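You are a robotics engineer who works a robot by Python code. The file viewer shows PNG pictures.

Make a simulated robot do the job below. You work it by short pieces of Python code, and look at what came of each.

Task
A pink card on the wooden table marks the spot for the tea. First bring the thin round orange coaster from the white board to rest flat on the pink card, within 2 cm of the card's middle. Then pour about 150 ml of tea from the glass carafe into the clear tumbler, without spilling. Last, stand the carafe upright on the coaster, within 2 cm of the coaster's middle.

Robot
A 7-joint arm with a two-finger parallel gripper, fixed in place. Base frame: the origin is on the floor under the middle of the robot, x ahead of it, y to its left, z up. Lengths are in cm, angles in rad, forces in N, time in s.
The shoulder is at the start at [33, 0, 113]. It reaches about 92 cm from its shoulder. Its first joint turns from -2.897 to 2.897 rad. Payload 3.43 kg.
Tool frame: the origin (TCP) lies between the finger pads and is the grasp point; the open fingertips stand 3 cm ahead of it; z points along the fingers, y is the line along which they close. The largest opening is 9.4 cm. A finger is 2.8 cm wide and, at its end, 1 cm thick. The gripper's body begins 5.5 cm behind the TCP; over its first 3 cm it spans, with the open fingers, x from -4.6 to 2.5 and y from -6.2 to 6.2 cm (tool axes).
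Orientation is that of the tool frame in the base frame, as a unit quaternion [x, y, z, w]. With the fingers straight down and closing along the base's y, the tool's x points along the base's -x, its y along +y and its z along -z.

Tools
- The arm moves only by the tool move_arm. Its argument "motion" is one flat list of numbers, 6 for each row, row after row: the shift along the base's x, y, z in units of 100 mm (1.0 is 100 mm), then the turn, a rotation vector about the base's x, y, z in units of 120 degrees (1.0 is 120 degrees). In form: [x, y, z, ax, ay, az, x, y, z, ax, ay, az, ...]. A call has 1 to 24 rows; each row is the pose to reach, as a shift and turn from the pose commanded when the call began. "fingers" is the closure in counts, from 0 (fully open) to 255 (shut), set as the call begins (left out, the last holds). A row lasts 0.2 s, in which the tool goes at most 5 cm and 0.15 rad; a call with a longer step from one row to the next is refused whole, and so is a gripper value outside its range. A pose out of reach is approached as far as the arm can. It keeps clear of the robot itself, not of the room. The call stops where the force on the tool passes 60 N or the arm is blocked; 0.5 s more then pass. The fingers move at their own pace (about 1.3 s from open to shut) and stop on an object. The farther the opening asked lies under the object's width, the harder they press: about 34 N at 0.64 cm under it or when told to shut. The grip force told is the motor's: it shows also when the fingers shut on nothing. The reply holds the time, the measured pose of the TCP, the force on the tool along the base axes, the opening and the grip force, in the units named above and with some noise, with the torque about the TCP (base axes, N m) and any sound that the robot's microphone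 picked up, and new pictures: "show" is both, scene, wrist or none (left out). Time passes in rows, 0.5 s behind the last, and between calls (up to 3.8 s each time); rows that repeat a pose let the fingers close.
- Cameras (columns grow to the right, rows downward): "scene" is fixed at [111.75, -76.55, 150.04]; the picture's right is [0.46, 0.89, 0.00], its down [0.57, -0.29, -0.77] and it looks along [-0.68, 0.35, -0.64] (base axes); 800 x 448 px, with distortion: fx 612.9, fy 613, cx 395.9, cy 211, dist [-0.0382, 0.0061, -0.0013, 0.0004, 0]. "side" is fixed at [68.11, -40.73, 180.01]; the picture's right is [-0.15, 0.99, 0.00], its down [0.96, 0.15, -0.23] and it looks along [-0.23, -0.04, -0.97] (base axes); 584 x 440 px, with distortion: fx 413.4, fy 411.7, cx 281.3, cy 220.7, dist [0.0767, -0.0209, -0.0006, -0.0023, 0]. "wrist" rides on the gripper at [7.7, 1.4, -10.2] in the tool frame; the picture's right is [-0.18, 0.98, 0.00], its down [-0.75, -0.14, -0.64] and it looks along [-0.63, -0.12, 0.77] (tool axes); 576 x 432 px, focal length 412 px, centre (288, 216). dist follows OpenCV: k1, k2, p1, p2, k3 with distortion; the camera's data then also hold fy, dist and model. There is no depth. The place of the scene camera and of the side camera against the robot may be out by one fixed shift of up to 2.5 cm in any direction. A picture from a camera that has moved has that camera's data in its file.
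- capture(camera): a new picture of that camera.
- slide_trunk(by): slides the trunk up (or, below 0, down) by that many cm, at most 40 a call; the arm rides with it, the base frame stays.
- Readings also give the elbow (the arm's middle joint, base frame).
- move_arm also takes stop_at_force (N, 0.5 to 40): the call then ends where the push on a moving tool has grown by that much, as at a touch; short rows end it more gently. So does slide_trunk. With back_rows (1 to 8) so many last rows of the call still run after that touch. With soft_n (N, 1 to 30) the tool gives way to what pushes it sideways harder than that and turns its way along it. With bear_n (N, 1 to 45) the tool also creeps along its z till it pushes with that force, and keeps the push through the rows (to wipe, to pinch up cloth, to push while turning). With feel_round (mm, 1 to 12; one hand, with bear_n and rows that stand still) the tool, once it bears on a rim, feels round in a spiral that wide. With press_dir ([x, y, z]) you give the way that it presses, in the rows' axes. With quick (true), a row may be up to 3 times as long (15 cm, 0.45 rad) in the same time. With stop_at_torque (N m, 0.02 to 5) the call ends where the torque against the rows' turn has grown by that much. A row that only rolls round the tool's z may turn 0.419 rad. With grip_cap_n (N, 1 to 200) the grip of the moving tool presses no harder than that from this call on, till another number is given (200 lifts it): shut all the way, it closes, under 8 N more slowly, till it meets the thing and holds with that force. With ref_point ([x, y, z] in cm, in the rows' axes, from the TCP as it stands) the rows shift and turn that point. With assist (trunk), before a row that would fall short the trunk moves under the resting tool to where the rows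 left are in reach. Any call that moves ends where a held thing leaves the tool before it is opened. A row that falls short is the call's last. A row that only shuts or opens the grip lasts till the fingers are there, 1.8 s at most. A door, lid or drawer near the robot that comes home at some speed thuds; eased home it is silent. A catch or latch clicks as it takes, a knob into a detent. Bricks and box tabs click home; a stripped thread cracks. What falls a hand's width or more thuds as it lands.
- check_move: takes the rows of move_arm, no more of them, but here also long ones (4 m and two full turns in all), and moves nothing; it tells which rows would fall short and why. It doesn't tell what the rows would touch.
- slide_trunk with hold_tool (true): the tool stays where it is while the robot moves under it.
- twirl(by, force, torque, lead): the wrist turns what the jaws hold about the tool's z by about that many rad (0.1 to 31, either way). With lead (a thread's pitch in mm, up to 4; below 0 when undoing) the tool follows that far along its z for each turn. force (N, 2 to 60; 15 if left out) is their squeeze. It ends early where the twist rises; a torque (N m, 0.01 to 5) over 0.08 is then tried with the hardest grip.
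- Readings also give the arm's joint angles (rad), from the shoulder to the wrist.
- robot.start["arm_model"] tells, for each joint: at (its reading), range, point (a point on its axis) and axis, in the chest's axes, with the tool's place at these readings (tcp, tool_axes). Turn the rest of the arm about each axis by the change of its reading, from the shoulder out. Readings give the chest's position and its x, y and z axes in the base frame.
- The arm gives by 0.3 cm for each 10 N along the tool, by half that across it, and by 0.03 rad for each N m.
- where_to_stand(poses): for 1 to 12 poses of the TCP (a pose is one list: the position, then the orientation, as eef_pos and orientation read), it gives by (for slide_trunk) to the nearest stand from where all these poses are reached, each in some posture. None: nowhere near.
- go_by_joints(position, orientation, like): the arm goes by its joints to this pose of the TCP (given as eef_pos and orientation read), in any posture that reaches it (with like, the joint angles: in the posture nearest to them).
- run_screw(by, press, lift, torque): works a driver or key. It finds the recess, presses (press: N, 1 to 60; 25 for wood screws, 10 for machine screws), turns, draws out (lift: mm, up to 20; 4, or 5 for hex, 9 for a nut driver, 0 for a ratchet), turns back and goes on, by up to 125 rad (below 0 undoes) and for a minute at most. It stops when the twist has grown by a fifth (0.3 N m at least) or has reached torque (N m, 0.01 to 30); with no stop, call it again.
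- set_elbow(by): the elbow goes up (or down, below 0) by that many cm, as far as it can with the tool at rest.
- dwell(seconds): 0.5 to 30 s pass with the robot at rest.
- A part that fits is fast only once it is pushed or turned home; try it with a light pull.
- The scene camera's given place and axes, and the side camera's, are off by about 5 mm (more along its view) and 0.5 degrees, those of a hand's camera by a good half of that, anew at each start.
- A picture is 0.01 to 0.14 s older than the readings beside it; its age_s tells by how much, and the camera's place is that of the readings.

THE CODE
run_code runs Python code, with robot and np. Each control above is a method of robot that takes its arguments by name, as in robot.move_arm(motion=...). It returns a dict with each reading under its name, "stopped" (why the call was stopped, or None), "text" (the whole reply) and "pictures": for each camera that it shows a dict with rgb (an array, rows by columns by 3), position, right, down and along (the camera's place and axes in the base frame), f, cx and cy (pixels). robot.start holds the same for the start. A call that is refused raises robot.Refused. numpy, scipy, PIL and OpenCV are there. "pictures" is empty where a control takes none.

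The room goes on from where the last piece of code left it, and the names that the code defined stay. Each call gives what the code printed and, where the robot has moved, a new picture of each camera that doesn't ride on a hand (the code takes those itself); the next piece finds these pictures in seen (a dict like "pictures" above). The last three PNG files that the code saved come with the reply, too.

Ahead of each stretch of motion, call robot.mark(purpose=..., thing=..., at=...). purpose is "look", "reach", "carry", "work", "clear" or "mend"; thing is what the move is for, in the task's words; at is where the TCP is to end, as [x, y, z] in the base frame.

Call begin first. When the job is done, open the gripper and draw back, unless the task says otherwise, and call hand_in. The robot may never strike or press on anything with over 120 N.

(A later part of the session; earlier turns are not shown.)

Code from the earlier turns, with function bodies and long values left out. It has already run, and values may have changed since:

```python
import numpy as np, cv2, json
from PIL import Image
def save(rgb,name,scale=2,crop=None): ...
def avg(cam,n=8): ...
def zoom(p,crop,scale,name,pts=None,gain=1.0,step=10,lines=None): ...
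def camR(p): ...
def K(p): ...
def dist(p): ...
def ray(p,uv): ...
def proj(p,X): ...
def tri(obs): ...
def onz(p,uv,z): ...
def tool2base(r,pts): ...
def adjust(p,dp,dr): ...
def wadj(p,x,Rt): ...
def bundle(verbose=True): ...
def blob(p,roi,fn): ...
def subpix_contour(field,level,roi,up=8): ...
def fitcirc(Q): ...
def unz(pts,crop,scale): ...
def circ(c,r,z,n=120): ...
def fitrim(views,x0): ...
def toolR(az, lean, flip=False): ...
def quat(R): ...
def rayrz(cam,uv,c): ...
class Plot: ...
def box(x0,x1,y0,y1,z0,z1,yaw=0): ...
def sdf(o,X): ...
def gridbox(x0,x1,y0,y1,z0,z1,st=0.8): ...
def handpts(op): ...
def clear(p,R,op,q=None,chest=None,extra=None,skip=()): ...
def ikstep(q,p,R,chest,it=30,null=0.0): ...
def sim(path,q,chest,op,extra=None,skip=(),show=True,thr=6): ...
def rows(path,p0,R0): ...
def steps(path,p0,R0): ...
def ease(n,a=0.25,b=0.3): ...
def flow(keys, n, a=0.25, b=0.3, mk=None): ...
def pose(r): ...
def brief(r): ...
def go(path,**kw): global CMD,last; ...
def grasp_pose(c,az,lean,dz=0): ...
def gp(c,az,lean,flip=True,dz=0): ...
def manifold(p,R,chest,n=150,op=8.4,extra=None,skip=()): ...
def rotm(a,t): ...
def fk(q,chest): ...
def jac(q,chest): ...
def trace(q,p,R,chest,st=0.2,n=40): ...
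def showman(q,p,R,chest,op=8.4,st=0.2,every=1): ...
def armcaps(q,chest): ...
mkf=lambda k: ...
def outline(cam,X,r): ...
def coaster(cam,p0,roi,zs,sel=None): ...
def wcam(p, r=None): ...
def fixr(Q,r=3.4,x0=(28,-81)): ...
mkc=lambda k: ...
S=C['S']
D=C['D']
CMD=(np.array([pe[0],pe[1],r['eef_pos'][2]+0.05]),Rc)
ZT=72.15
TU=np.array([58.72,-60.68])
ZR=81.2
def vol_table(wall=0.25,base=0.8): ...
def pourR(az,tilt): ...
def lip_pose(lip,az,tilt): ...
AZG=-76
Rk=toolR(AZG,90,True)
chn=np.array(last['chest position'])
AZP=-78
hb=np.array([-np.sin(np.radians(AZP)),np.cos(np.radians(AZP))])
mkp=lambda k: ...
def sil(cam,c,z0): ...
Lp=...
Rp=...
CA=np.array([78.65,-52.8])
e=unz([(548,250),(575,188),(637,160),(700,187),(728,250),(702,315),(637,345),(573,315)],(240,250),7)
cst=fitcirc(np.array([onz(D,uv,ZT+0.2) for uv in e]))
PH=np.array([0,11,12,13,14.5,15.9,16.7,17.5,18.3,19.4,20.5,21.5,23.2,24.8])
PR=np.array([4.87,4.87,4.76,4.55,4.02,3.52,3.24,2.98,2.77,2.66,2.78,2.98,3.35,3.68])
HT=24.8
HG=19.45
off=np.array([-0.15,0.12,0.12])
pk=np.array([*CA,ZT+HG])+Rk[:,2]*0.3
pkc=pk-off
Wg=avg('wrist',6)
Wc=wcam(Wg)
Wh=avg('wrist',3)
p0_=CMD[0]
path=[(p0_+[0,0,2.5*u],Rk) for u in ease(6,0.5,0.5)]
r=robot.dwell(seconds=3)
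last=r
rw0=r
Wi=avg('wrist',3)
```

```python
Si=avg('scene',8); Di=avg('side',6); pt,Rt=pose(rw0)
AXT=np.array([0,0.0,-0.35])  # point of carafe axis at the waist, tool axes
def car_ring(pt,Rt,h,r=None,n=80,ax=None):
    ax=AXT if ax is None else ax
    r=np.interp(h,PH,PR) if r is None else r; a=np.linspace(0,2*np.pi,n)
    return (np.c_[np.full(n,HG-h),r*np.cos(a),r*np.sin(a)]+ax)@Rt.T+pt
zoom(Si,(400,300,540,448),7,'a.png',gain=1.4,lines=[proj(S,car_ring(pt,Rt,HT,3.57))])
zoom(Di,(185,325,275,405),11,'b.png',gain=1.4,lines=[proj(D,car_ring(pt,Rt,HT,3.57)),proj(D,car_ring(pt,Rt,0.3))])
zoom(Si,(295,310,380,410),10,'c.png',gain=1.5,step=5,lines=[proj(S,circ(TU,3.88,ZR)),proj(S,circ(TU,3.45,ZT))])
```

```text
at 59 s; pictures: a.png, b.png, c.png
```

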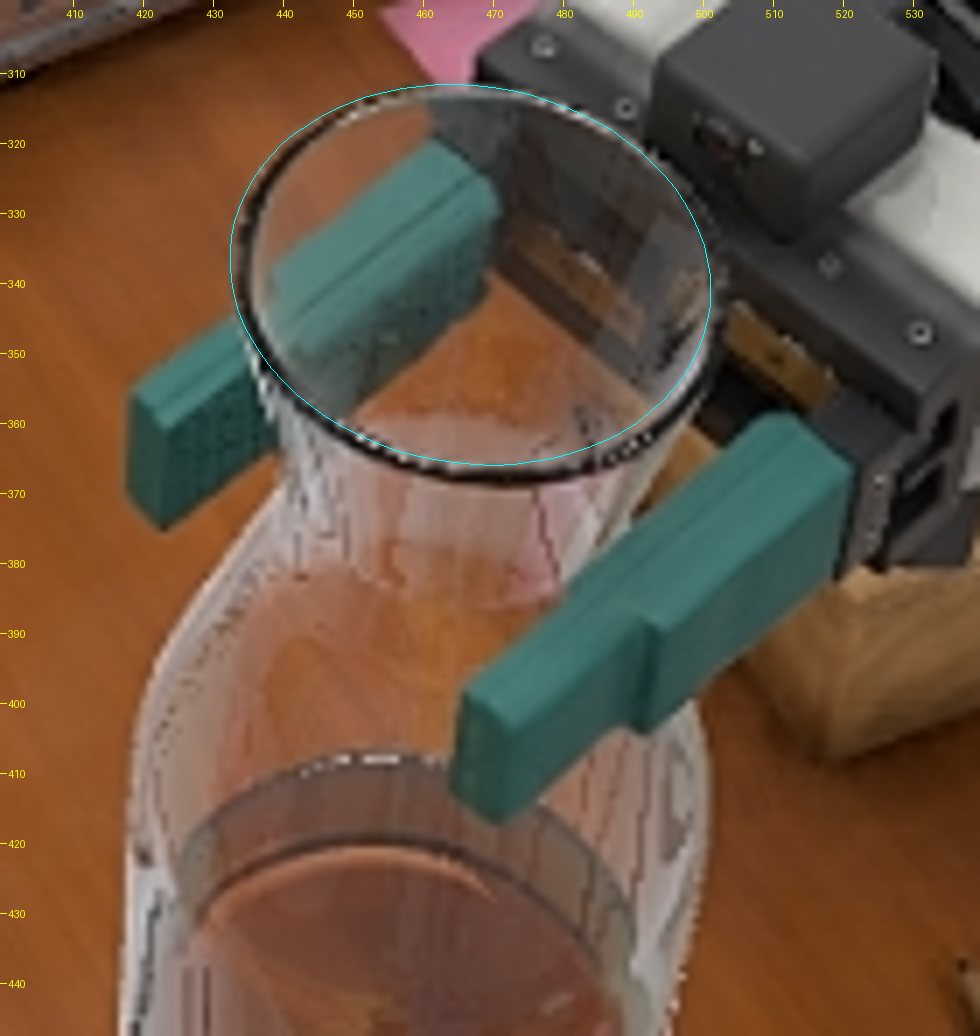

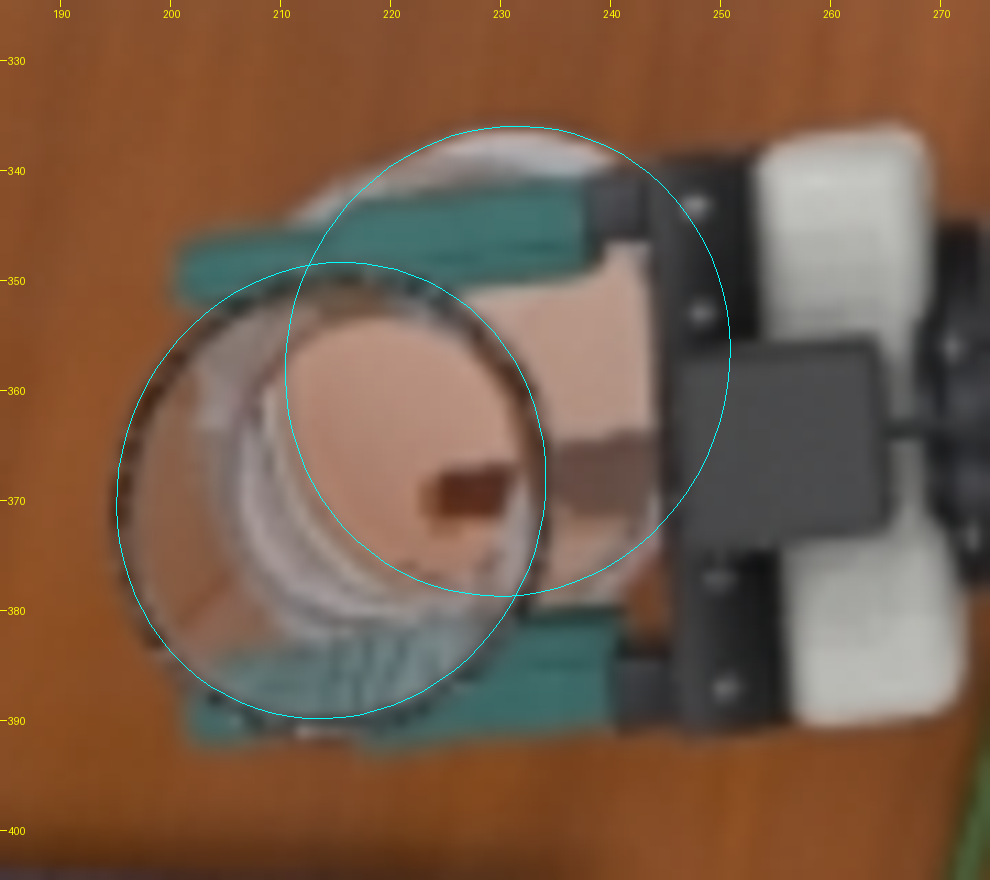

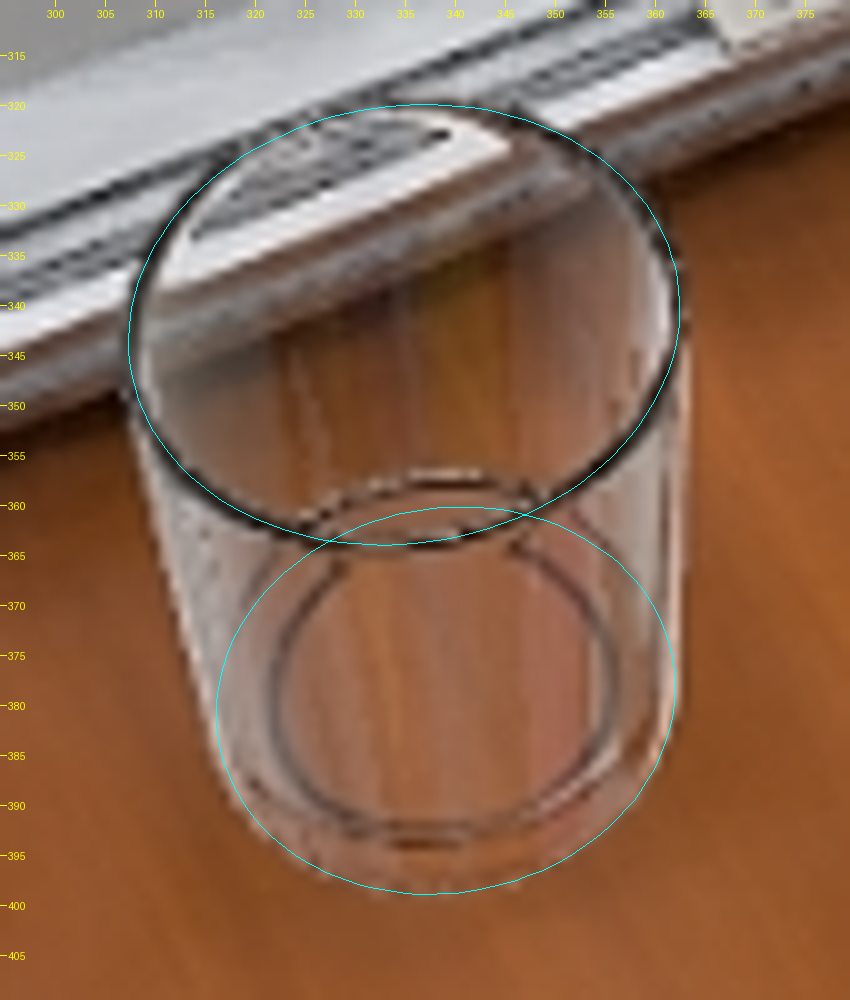

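```python
AXT=np.array([0.15,0.1,-0.35]); LIP=np.array([HG-HT,-3.55,0.0])+AXT
a=np.linspace(0,2*np.pi,24); hh=np.linspace(0,HT,26)
carpts=np.vstack([np.c_[np.full(24,HG-h),np.interp(h,PH,PR)*np.cos(a),np.interp(h,PH,PR)*np.sin(a)] for h in hh])+AXT
off=np.array([-0.15,0.05,0.05])
lip0=CMD[0]+CMD[1]@LIP
LP=np.r_[TU+hb*1.5,ZR+2.6]-off
keysP=[[*lip0,AZG,0],[70.3,-56.0,99.0,-76.7,12],[64.3,-58.8,93.8,AZP+0.3,40],[LP[0]+0.9,LP[1]+0.2,87.6,AZP,62],[LP[0]+0.2,LP[1]+0.05,85.4,AZP,70]]
pp=flow(keysP,24,a=0.3,b=0.4,mk=mkp); print(steps(pp,*CMD).max(0))
q=sim(pp,last['joint angles'],chn,6.1,extra=carpts,thr=6,skip=['carafe','neck'],show=False)
rest=[lip_pose(LP,AZP,t) for t in(78,82,86,90,94,98)]
q=sim(rest,q,chn,6.1,extra=carpts,thr=6,skip=['carafe','neck'],show=False); print(q)
t=robot.check_move(motion=rows(pp[::2]+[pp[-1]]+rest,*CMD))['text']; print(t); assert 'every row' in t
robot.mark(purpose='carry',thing='glass carafe',at=[float(v) for v in pp[-1][0]])
r=go(pp); brief(r)
r=robot.dwell(seconds=2); brief(r); last=r; rw1=r
Sj=avg('scene',8); Dj=avg('side',6); Wj=avg('wrist',4); pt,Rt=pose(r)
print('tilt',np.degrees(np.arccos(Rt[2,0]*-1)),'lip',pt+Rt@LIP)
zoom(Sj,(290,270,520,448),5.5,'a.png',gain=1.4,lines=[proj(S,car_ring(pt,Rt,HT,3.57,ax=AXT)),proj(S,car_ring(pt,Rt,11,ax=AXT))])
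zoom(Dj,(170,235,310,410),6.5,'b.png',gain=1.4,lines=[proj(D,car_ring(pt,Rt,h,ax=AXT)) for h in(HT,11,0.2)])
save(Wj['rgb'],'c.png',2)
```

```text
[1.34 0.08]
clear: [((1.8, 11), ('held', 'table')), ((1.9, 22), ('fing', 'tumbler')), ((2.8, 1), ('held', 'book')), ((2.8, 23), ('body', 'tumbler')), ((3.8, 23), ('held', 'tumbler')), ((4.3, 23), ('wrist', 'block')), ((4.4, 22), ('body', 'block')), ((5.2, 0), ('cam', 'block'))]
clear: [((1.1, 0), ('fing', 'tumbler')), ((2.4, 0), ('body', 'tumbler')), ((2.4, 0), ('held', 'tumbler')), ((3.5, 0), ('held', 'book')), ((3.7, 0), ('wrist', 'block')), ((3.8, 0), ('body', 'block')), ((5.0, 5), ('body', 'post')), ((5.2, 0), ('held', 'table')), ((5.3, 5), ('fore', 'post')), ((5.3, 5), ('wrist', 'post'))]
[ 0.11  1.36  1.63  1.81  0.23 -0.57  0.12]
every row is in reach
{'stopped': None, 'time_s': 63.7, 'eef_pos': [66.43, -59.33, 86.86], 'orientation': [0.679, 0.197, -0.051, 0.705], 'contact_force': [-0.1, -0.3, -8.1], 'wrist_torque': [-0.22, 0.85, 0.0], 'opening': 6.05, 'finger_force': 33.2, 'joint angles': [0.068, 1.223, 1.524, 1.758, 0.105, -0.449, -0.101], 'elbow': [67.47, -6.2, 90.96], "joints allow a turn about the tool's z of": [4.538, -5.061], 'trunk travel left (down, up)': [-22.9, 38.1], 'chest position': [33.07, 0.0, 103.39]}
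{'stopped': None, 'time_s': 65.7, 'eef_pos': [66.43, -59.34, 86.86], 'orientation': [0.68, 0.196, -0.052, 0.705], 'contact_force': [0.1, -0.7, -8.5], 'mean force': [-0.14, -0.04, -8.08], 'wrist_torque': [-0.26, 0.87, 0.0], 'opening': 6.05, 'finger_force': 33.9, 'joint angles': [0.068, 1.223, 1.524, 1.758, 0.105, -0.447, -0.101], 'elbow': [67.47, -6.2, 90.96], 'trunk travel left (down, up)': [-22.9, 38.1], 'chest position': [33.07, 0.0, 103.38]}
tilt 69.70273114186898 lip [ 60.41 -60.24  85.43]
at 66 s; pictures: scene, side, a.png, b.png, c.png
```

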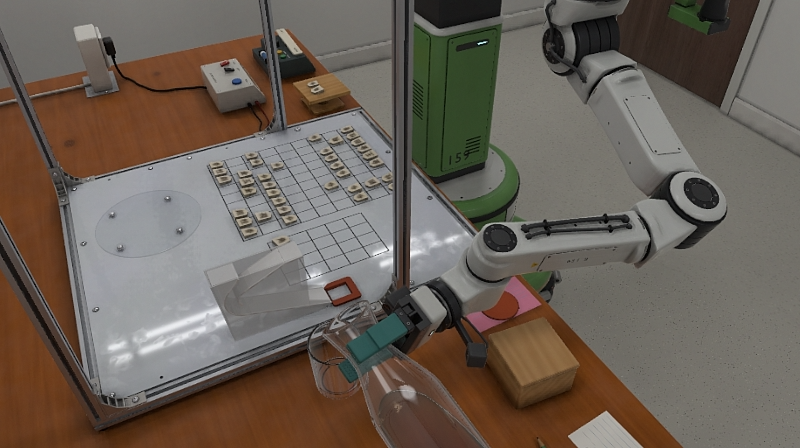

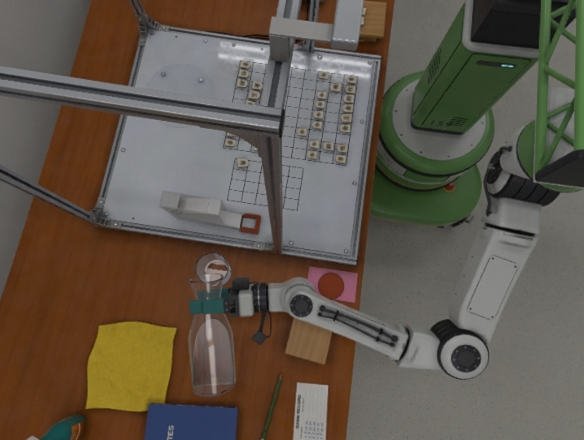

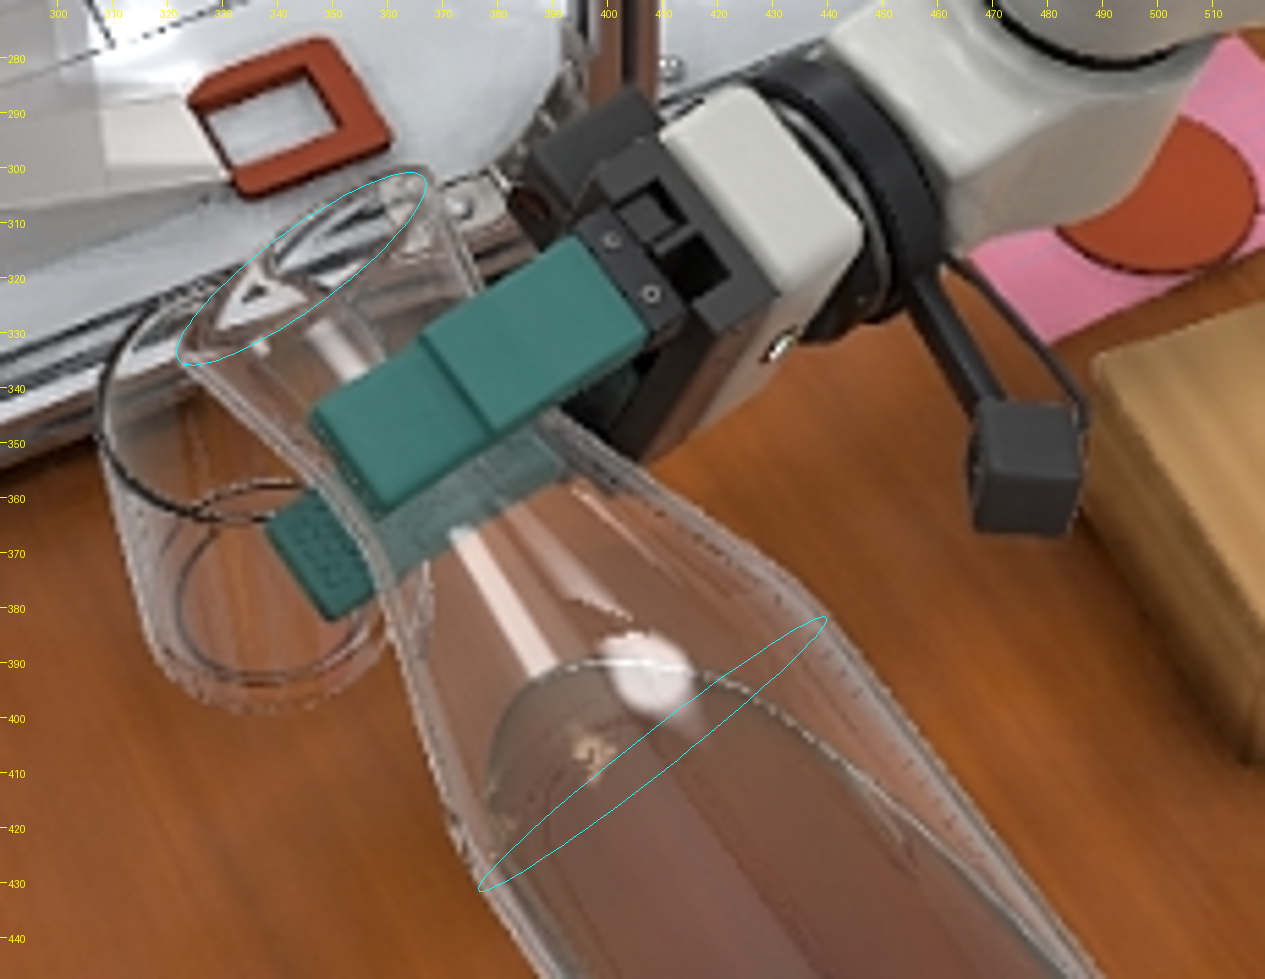

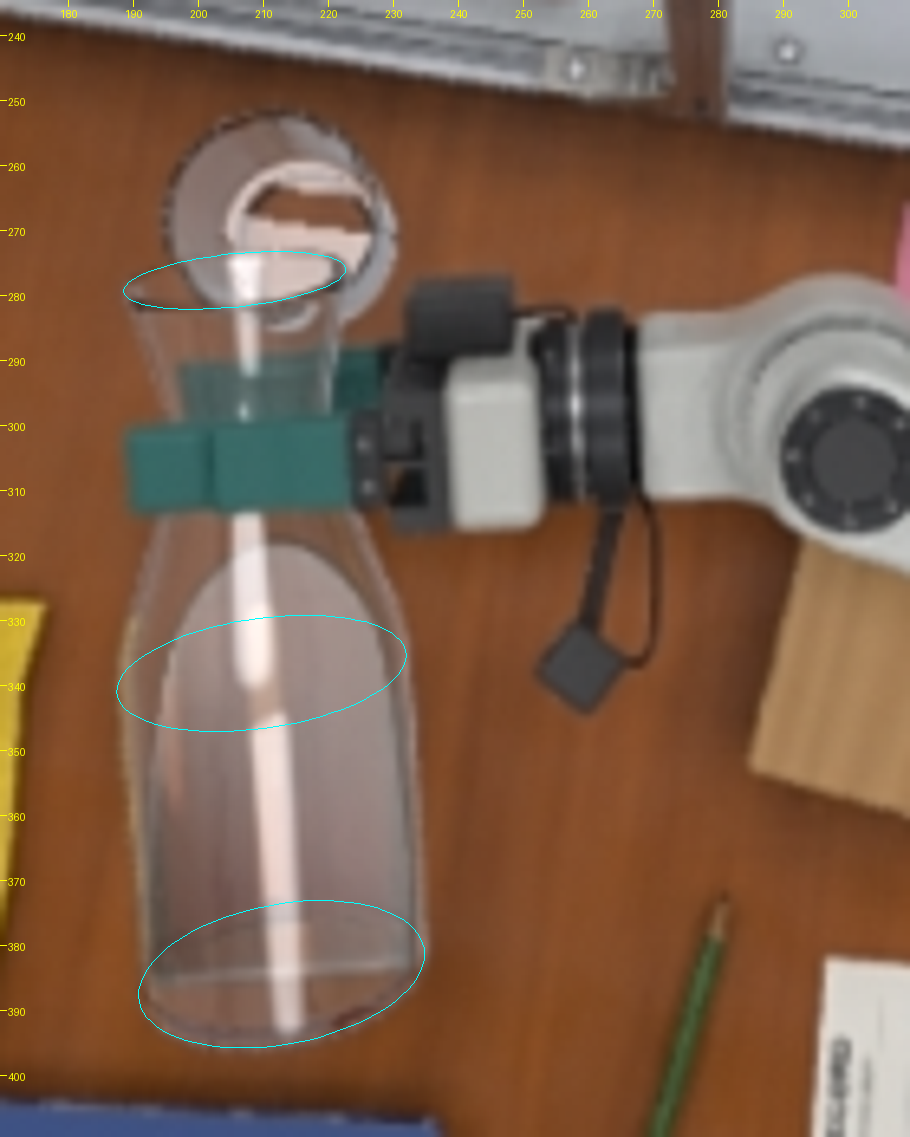

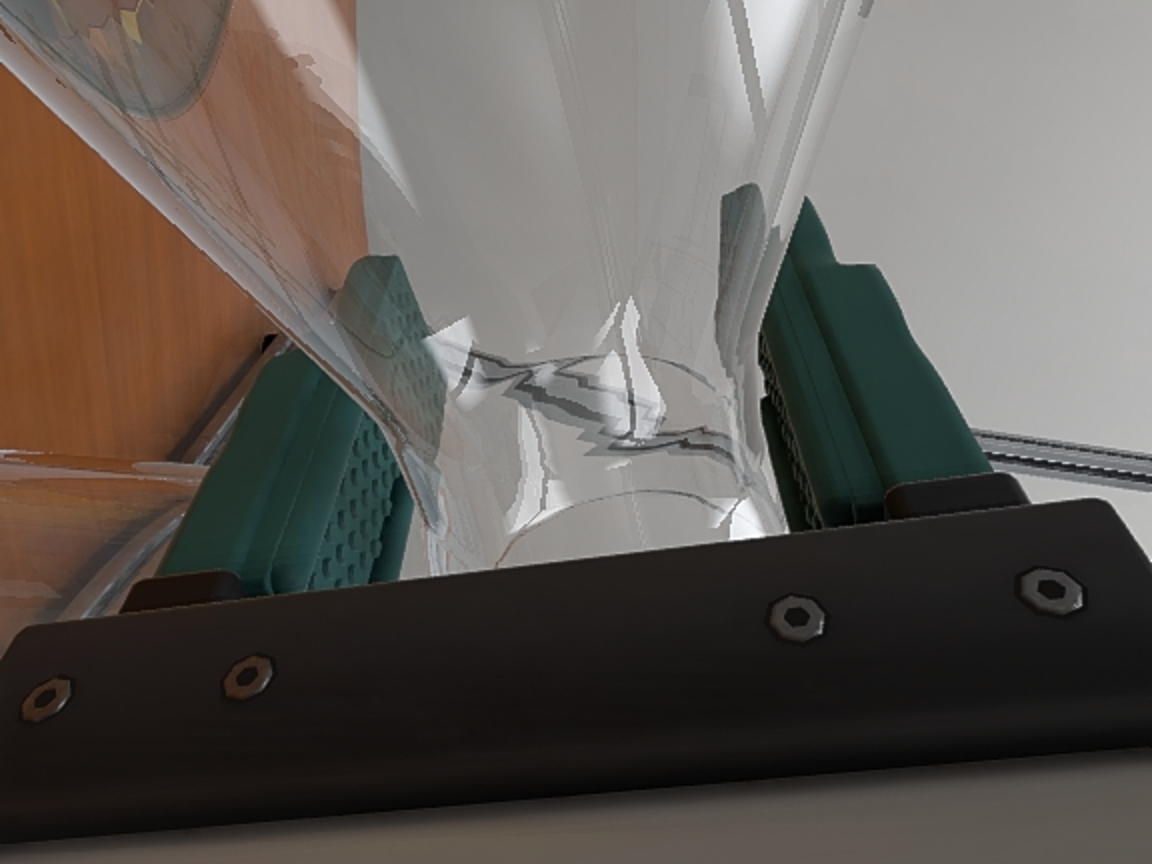

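```python
WALL=0.25; BASE=0.75
def volume(tilt,zrel,wall=WALL,base=BASE):
    # tea below the level zrel (over the centre of the carafe's underside)
    g=0.1; xs=np.arange(-4.8,4.8,g)+g/2; hs=np.arange(base,19.5,g)+g/2
    X,H=np.meshgrid(xs,hs); ri=np.interp(H,PH,PR)-wall; w=2*np.sqrt(np.maximum(ri**2-X**2,0))*g*g
    t=np.radians(tilt); Z=H*np.cos(t)-X*np.sin(t); return (w*np.clip((zrel-Z)/g+0.5,0,1)).sum()
def surface(pt,Rt,zw,wall=WALL,base=BASE):
    out=[[],[]]
    for h in np.linspace(base,HT,120):
        c=pt+Rt@(np.array([HG-h,0,0])+AXT); r=np.interp(h,PH,PR)-wall
        ax=-Rt[:,0]; e1=np.cross(ax,[0,0,1.]); e1/=np.linalg.norm(e1); e2=np.cross(e1,ax)
        v=(zw-c[2])/e2[2]
        if abs(v)<r:
            w=np.sqrt(r*r-v*v); out[0].append(c+e2*v+e1*w); out[1].append(c+e2*v-e1*w)
    return np.array(out[0]+out[1][::-1]+out[0][:1])
def tiltof(Rt): return np.degrees(np.arccos(-Rt[2,0]))
zb=(pt+Rt@(np.array([HG,0,0])+AXT))[2]; print('base centre z',zb)
Ls=[]
for dz in(1.0,1.3,1.6,1.9):
    X=surface(pt,Rt,zb+dz); uv=proj(D,X); print(dz,round(volume(tiltof(Rt),dz)),uv[:,1].min(),uv[0],uv[-2]); Ls.append(X)
zoom(Dj,(180,300,250,405),10,'a.png',gain=1.6,lines=[proj(D,X) for X in Ls[::3]])
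zoom(Sj,(360,370,500,448),9,'b.png',gain=1.6,lines=[proj(S,X) for X in Ls[::3]])
zoom(Wj,(0,0,160,100),7,'c.png',gain=1.6,lines=[proj(wcam(Wj),X[np.abs(np.arange(len(X))-len(X)/2)<25]) for X in Ls])
```

```text
base centre z 80.15510821602227
1.0 253 319.3639136185233 [232.8  381.92] [191.82 384.66]
1.3 286 317.9149245023329 [232.34 382.68] [191.83 385.39]
1.6 322 316.4666719960972 [231.78 383.45] [191.95 386.11]
1.9 358 315.01855861695253 [231.09 384.23] [192.19 386.84]
at 66 s; pictures: a.png, b.png, c.png
```

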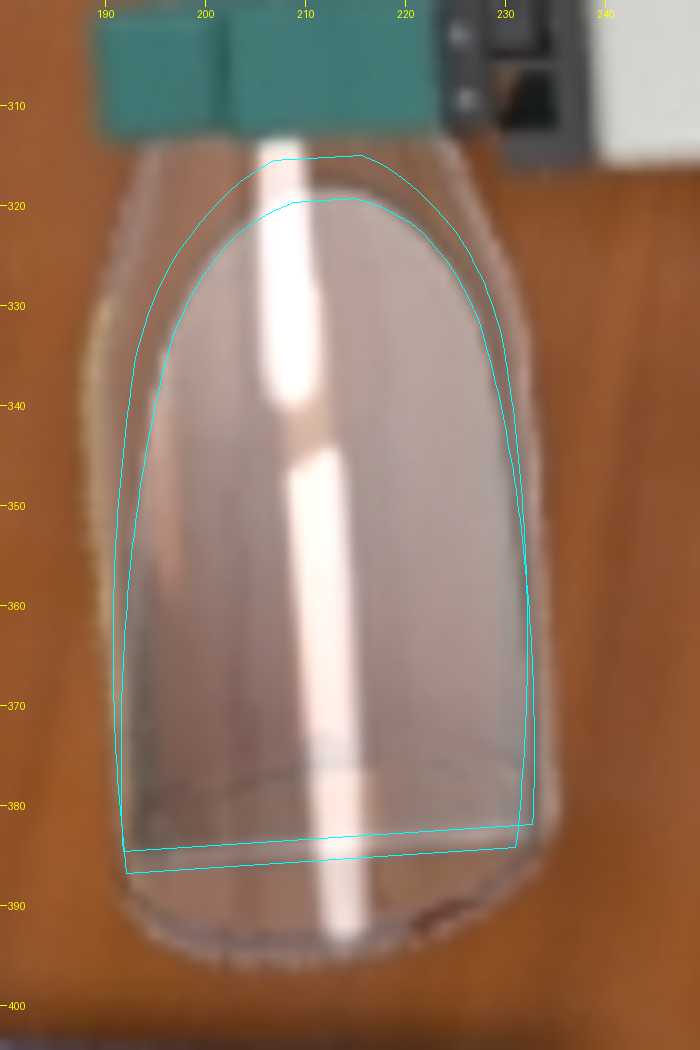

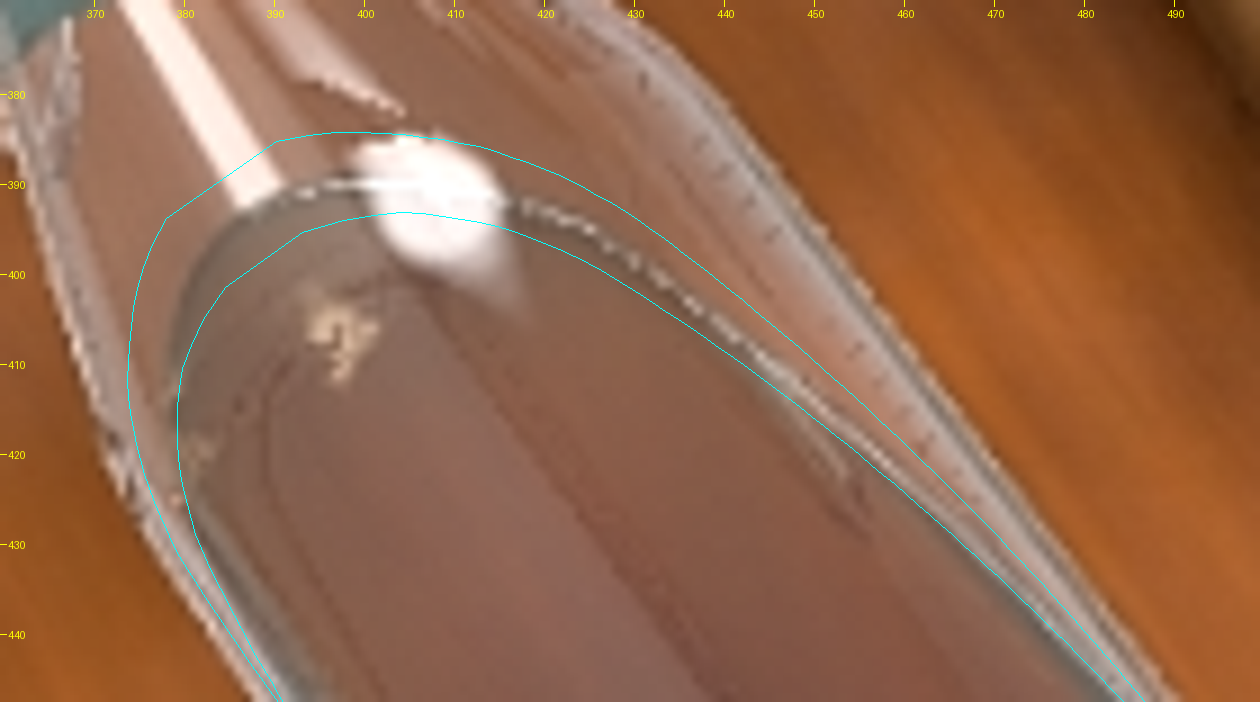

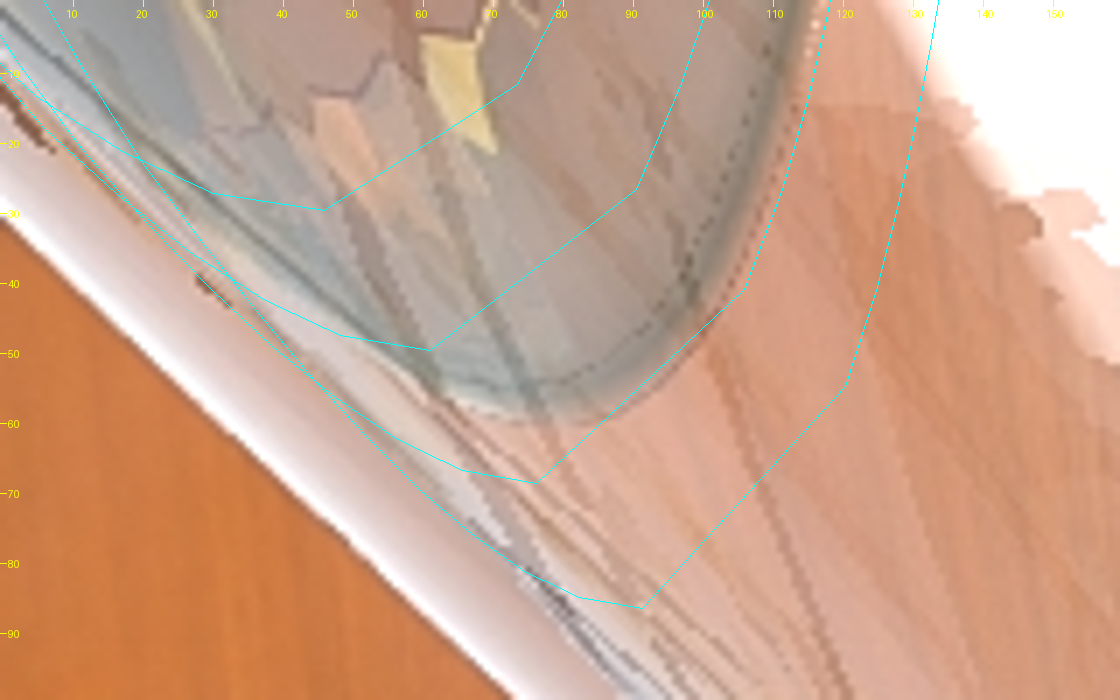

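```python
F0=-8.03
LP=np.r_[TU+hb*1.5,ZR+2.6]-np.array([-0.15,0.05,0.05])
lipn=CMD[0]+CMD[1]@LIP
tl=[70.4,71.5,73.2,75.2,77.2,79,80.5,81.7,82.6,83.3,83.9,84.4,84.8,85.2,85.5]
us=[0.02,0.1,0.22,0.38,0.55,0.7,0.83,0.93,0.98,1,1,1,1,1,1]
path=[lip_pose(lipn+(LP-lipn)*u,AZP,t) for t,u in zip(tl,us)]
sim(path,last['joint angles'],chn,6.1,extra=carpts,thr=3,skip=['carafe','neck'],show=False)
robot.mark(purpose='work',thing='tea from the glass carafe into the clear tumbler',at=[float(v) for v in path[-1][0]])
log=[]
def rec(r,pics=True):
    pt,Rt=pose(r); mf=r.get('mean force',[np.nan]*3)
    e=dict(t=r['time_s'],tilt=tiltof(Rt),fz=r['contact_force'][2],mfz=mf[2],tq=float(np.array(r['wrist_torque'])@-Rt[:,2]),lip=pt+Rt@LIP,r=r)
    if pics: e['S']=robot.capture(camera='scene')['pictures']['scene']; e['W']=robot.capture(camera='wrist')['pictures']['wrist']; e['D']=robot.capture(camera='side')['pictures']['side']
    log.append(e); print('t %.1f tilt %.2f fz %.1f mean %.2f -> %.0f ml tq %.2f'%(e['t'],e['tilt'],e['fz'],e['mfz'],(e['mfz']-F0)/0.00981,e['tq']),e['lip'],r['opening'],r['stopped'],[k for k in r if 'sound' in k or 'heard' in k]); return e
r=go(path); rec(r); TILT=85.5
for i in range(2):
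    r=robot.dwell(seconds=1.0); last=r; e=rec(r)
    if e['mfz']-F0>1.4:
        r=go([lip_pose(LP,AZP,t) for t in(84,81,78,76)]); TILT=76; rec(r); break
def strip(es,key,crop,sc,name,gain=1.4):
    ims=[Image.fromarray(np.clip(np.asarray(e[key]['rgb'],float)*gain,0,255).astype(np.uint8)).crop(crop) for e in es]
    w,h=ims[0].size; im=Image.new('RGB',(w*len(ims),h))
    for i,x in enumerate(ims): im.paste(x,(i*w,0))
    im.resize((int(im.width*sc),int(im.height*sc)),Image.BICUBIC).save(name)
strip(log[-3:],'S',(295,295,395,415),5.2,'a.png'); strip(log[-3:],'D',(180,240,250,410),6,'b.png'); save(log[-1]['W']['rgb'],'c.png',2)
```

```text
clear: [((1.4, 7), ('fing', 'tumbler')), ((2.5, 14), ('held', 'tumbler')), ((2.6, 10), ('body', 'tumbler'))]
t 68.9 tilt 85.05 fz -8.3 mean nan -> nan ml tq 0.85 [ 60.15 -60.26  83.86] 6.05 None []
t 70.0 tilt 85.52 fz -8.7 mean -8.07 -> -4 ml tq 0.89 [ 60.02 -60.31  83.86] 6.05 None []
t 71.0 tilt 85.52 fz -8.0 mean -7.82 -> 21 ml tq 0.89 [ 60.03 -60.31  83.86] 6.05 None []
at 71 s; pictures: scene, side, a.png, b.png, c.png
```

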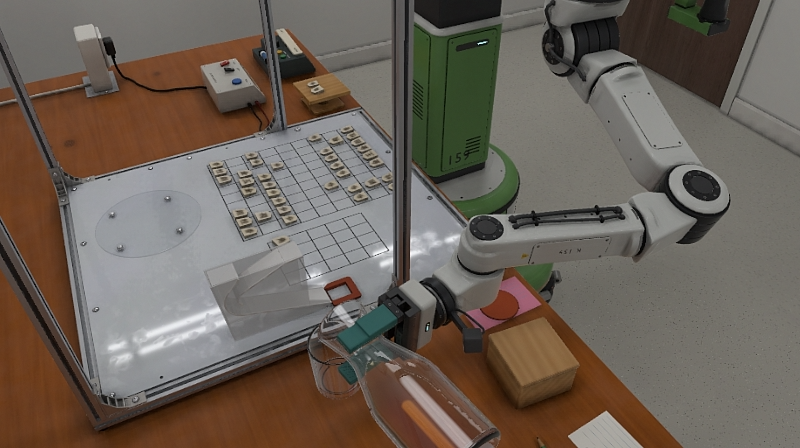

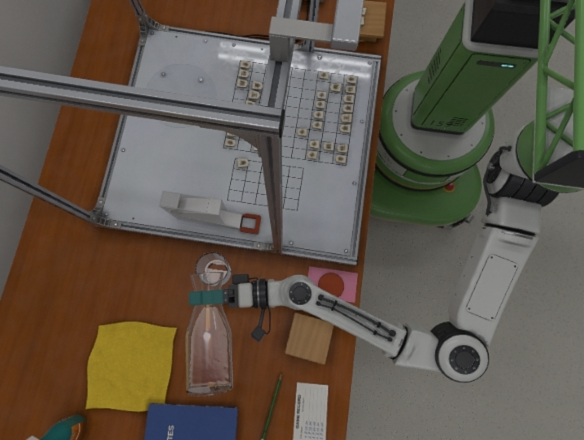

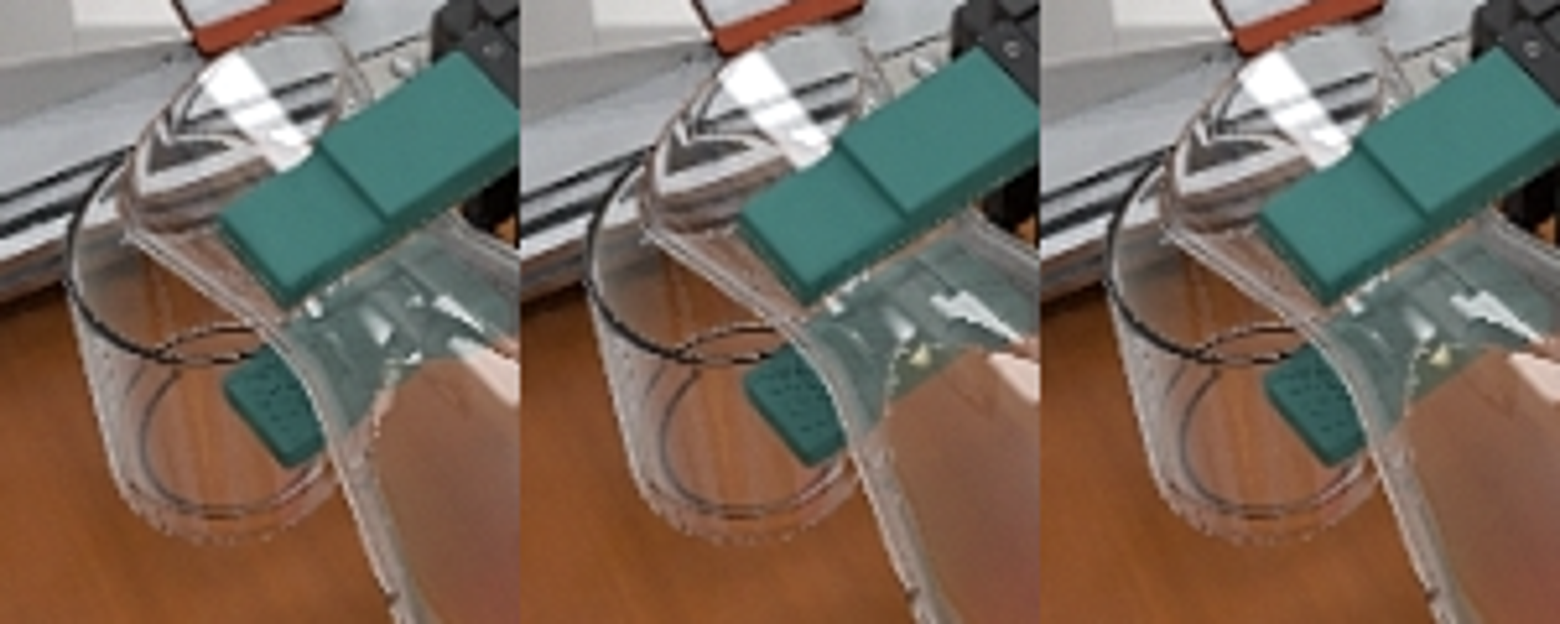

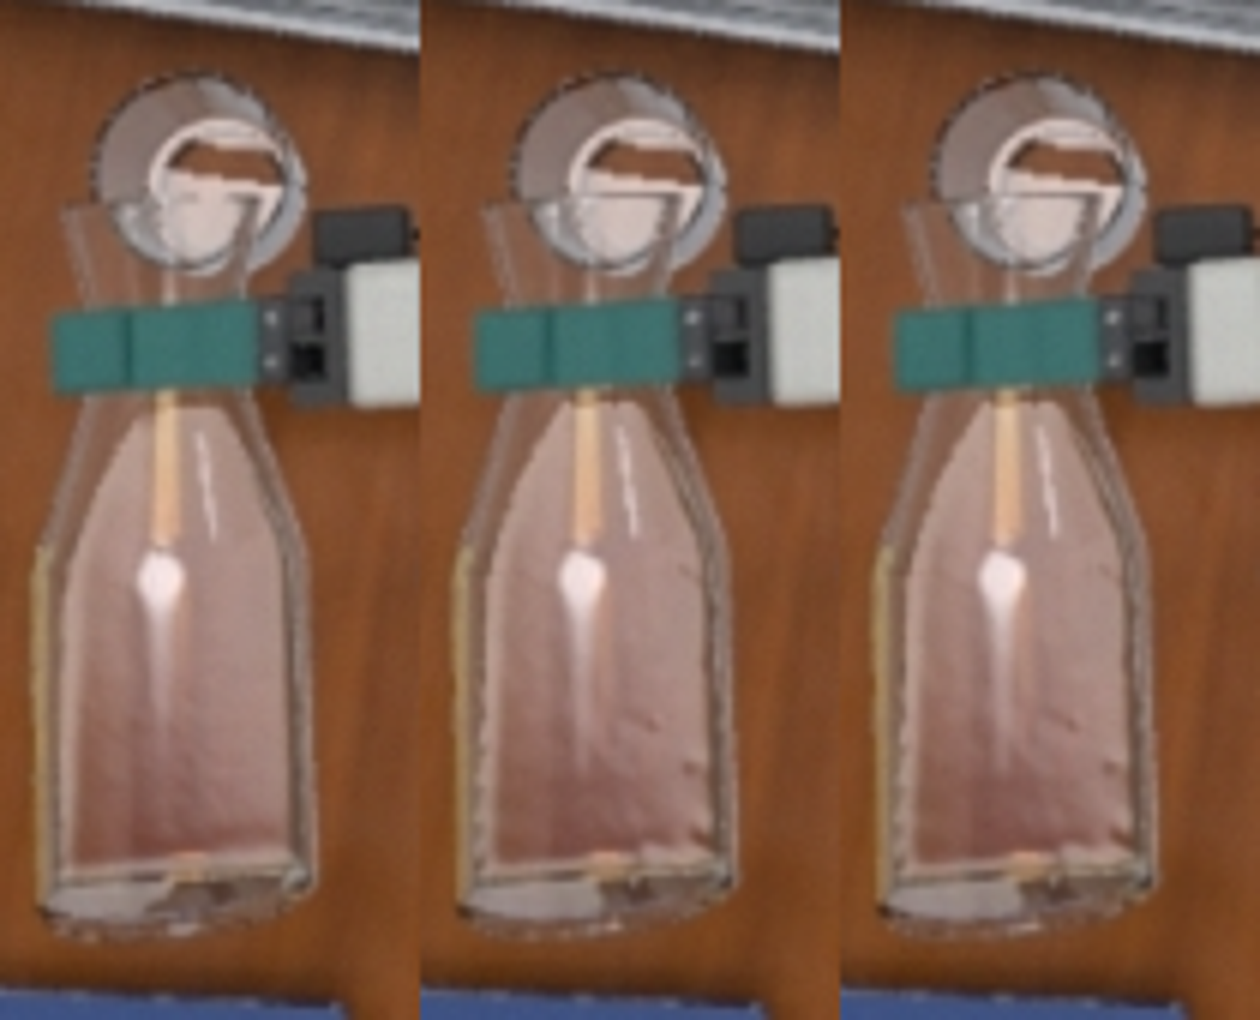

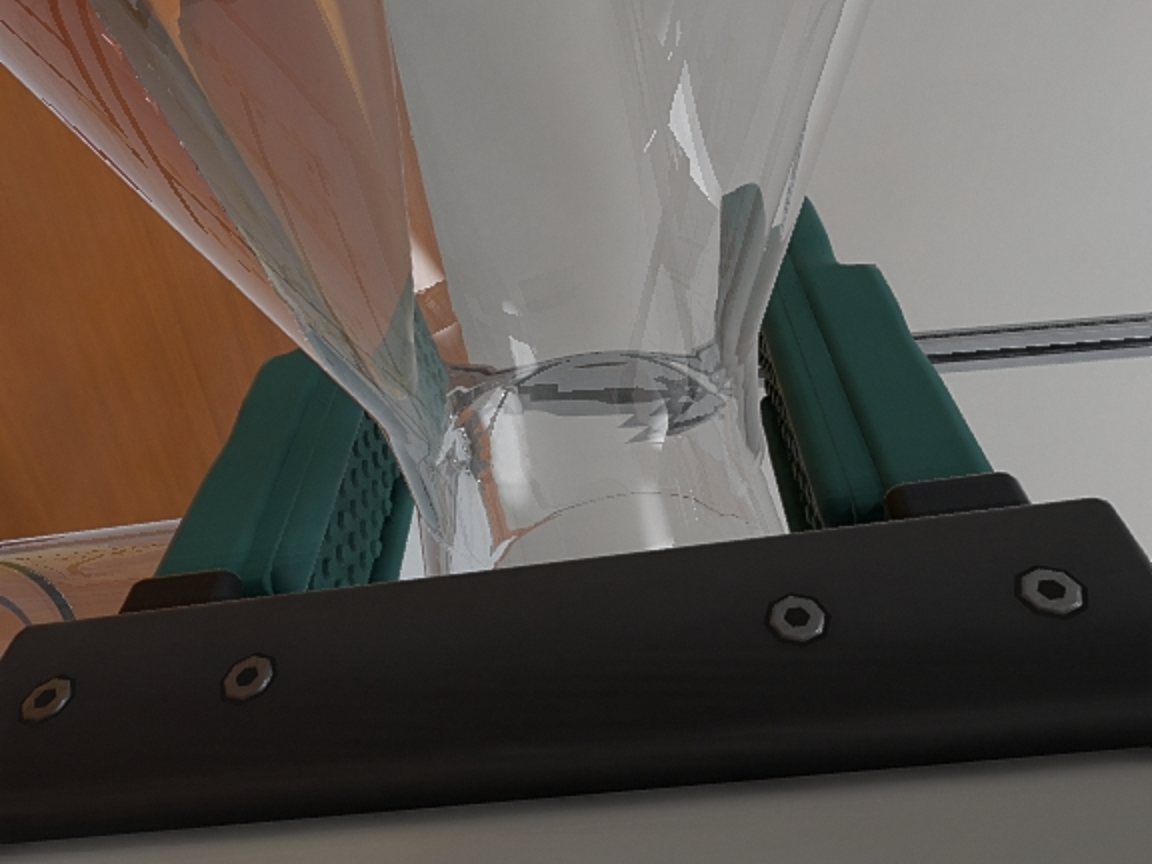

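```python
def tilt_to(t1,n):
    global TILT
    r=go([lip_pose(LP,AZP,t) for t in np.linspace(TILT,t1,n+1)[1:]]); TILT=t1; return r
r=tilt_to(90.0,10); rec(r)
for i in range(2):
    r=robot.dwell(seconds=1.0); last=r; e=rec(r)
    if e['mfz']-F0>1.5:
        r=tilt_to(82,3); rec(r); break
strip(log[-3:],'S',(295,295,395,415),5.2,'a.png'); strip(log[-3:],'D',(180,240,250,410),6,'b.png'); strip(log[-3:],'W',(0,150,260,330),2,'c.png',gain=1.3)
```

```text
t 73.3 tilt 89.78 fz -7.5 mean nan -> nan ml tq 0.84 [ 59.98 -60.5   83.81] 6.05 None []
t 74.5 tilt 89.86 fz -7.9 mean -7.86 -> 17 ml tq 0.76 [ 59.99 -60.5   83.79] 6.05 None []
t 75.6 tilt 89.86 fz -7.2 mean -7.60 -> 44 ml tq 0.86 [ 59.99 -60.5   83.8 ] 6.05 None []
at 76 s; pictures: scene, side, a.png, b.png, c.png
```

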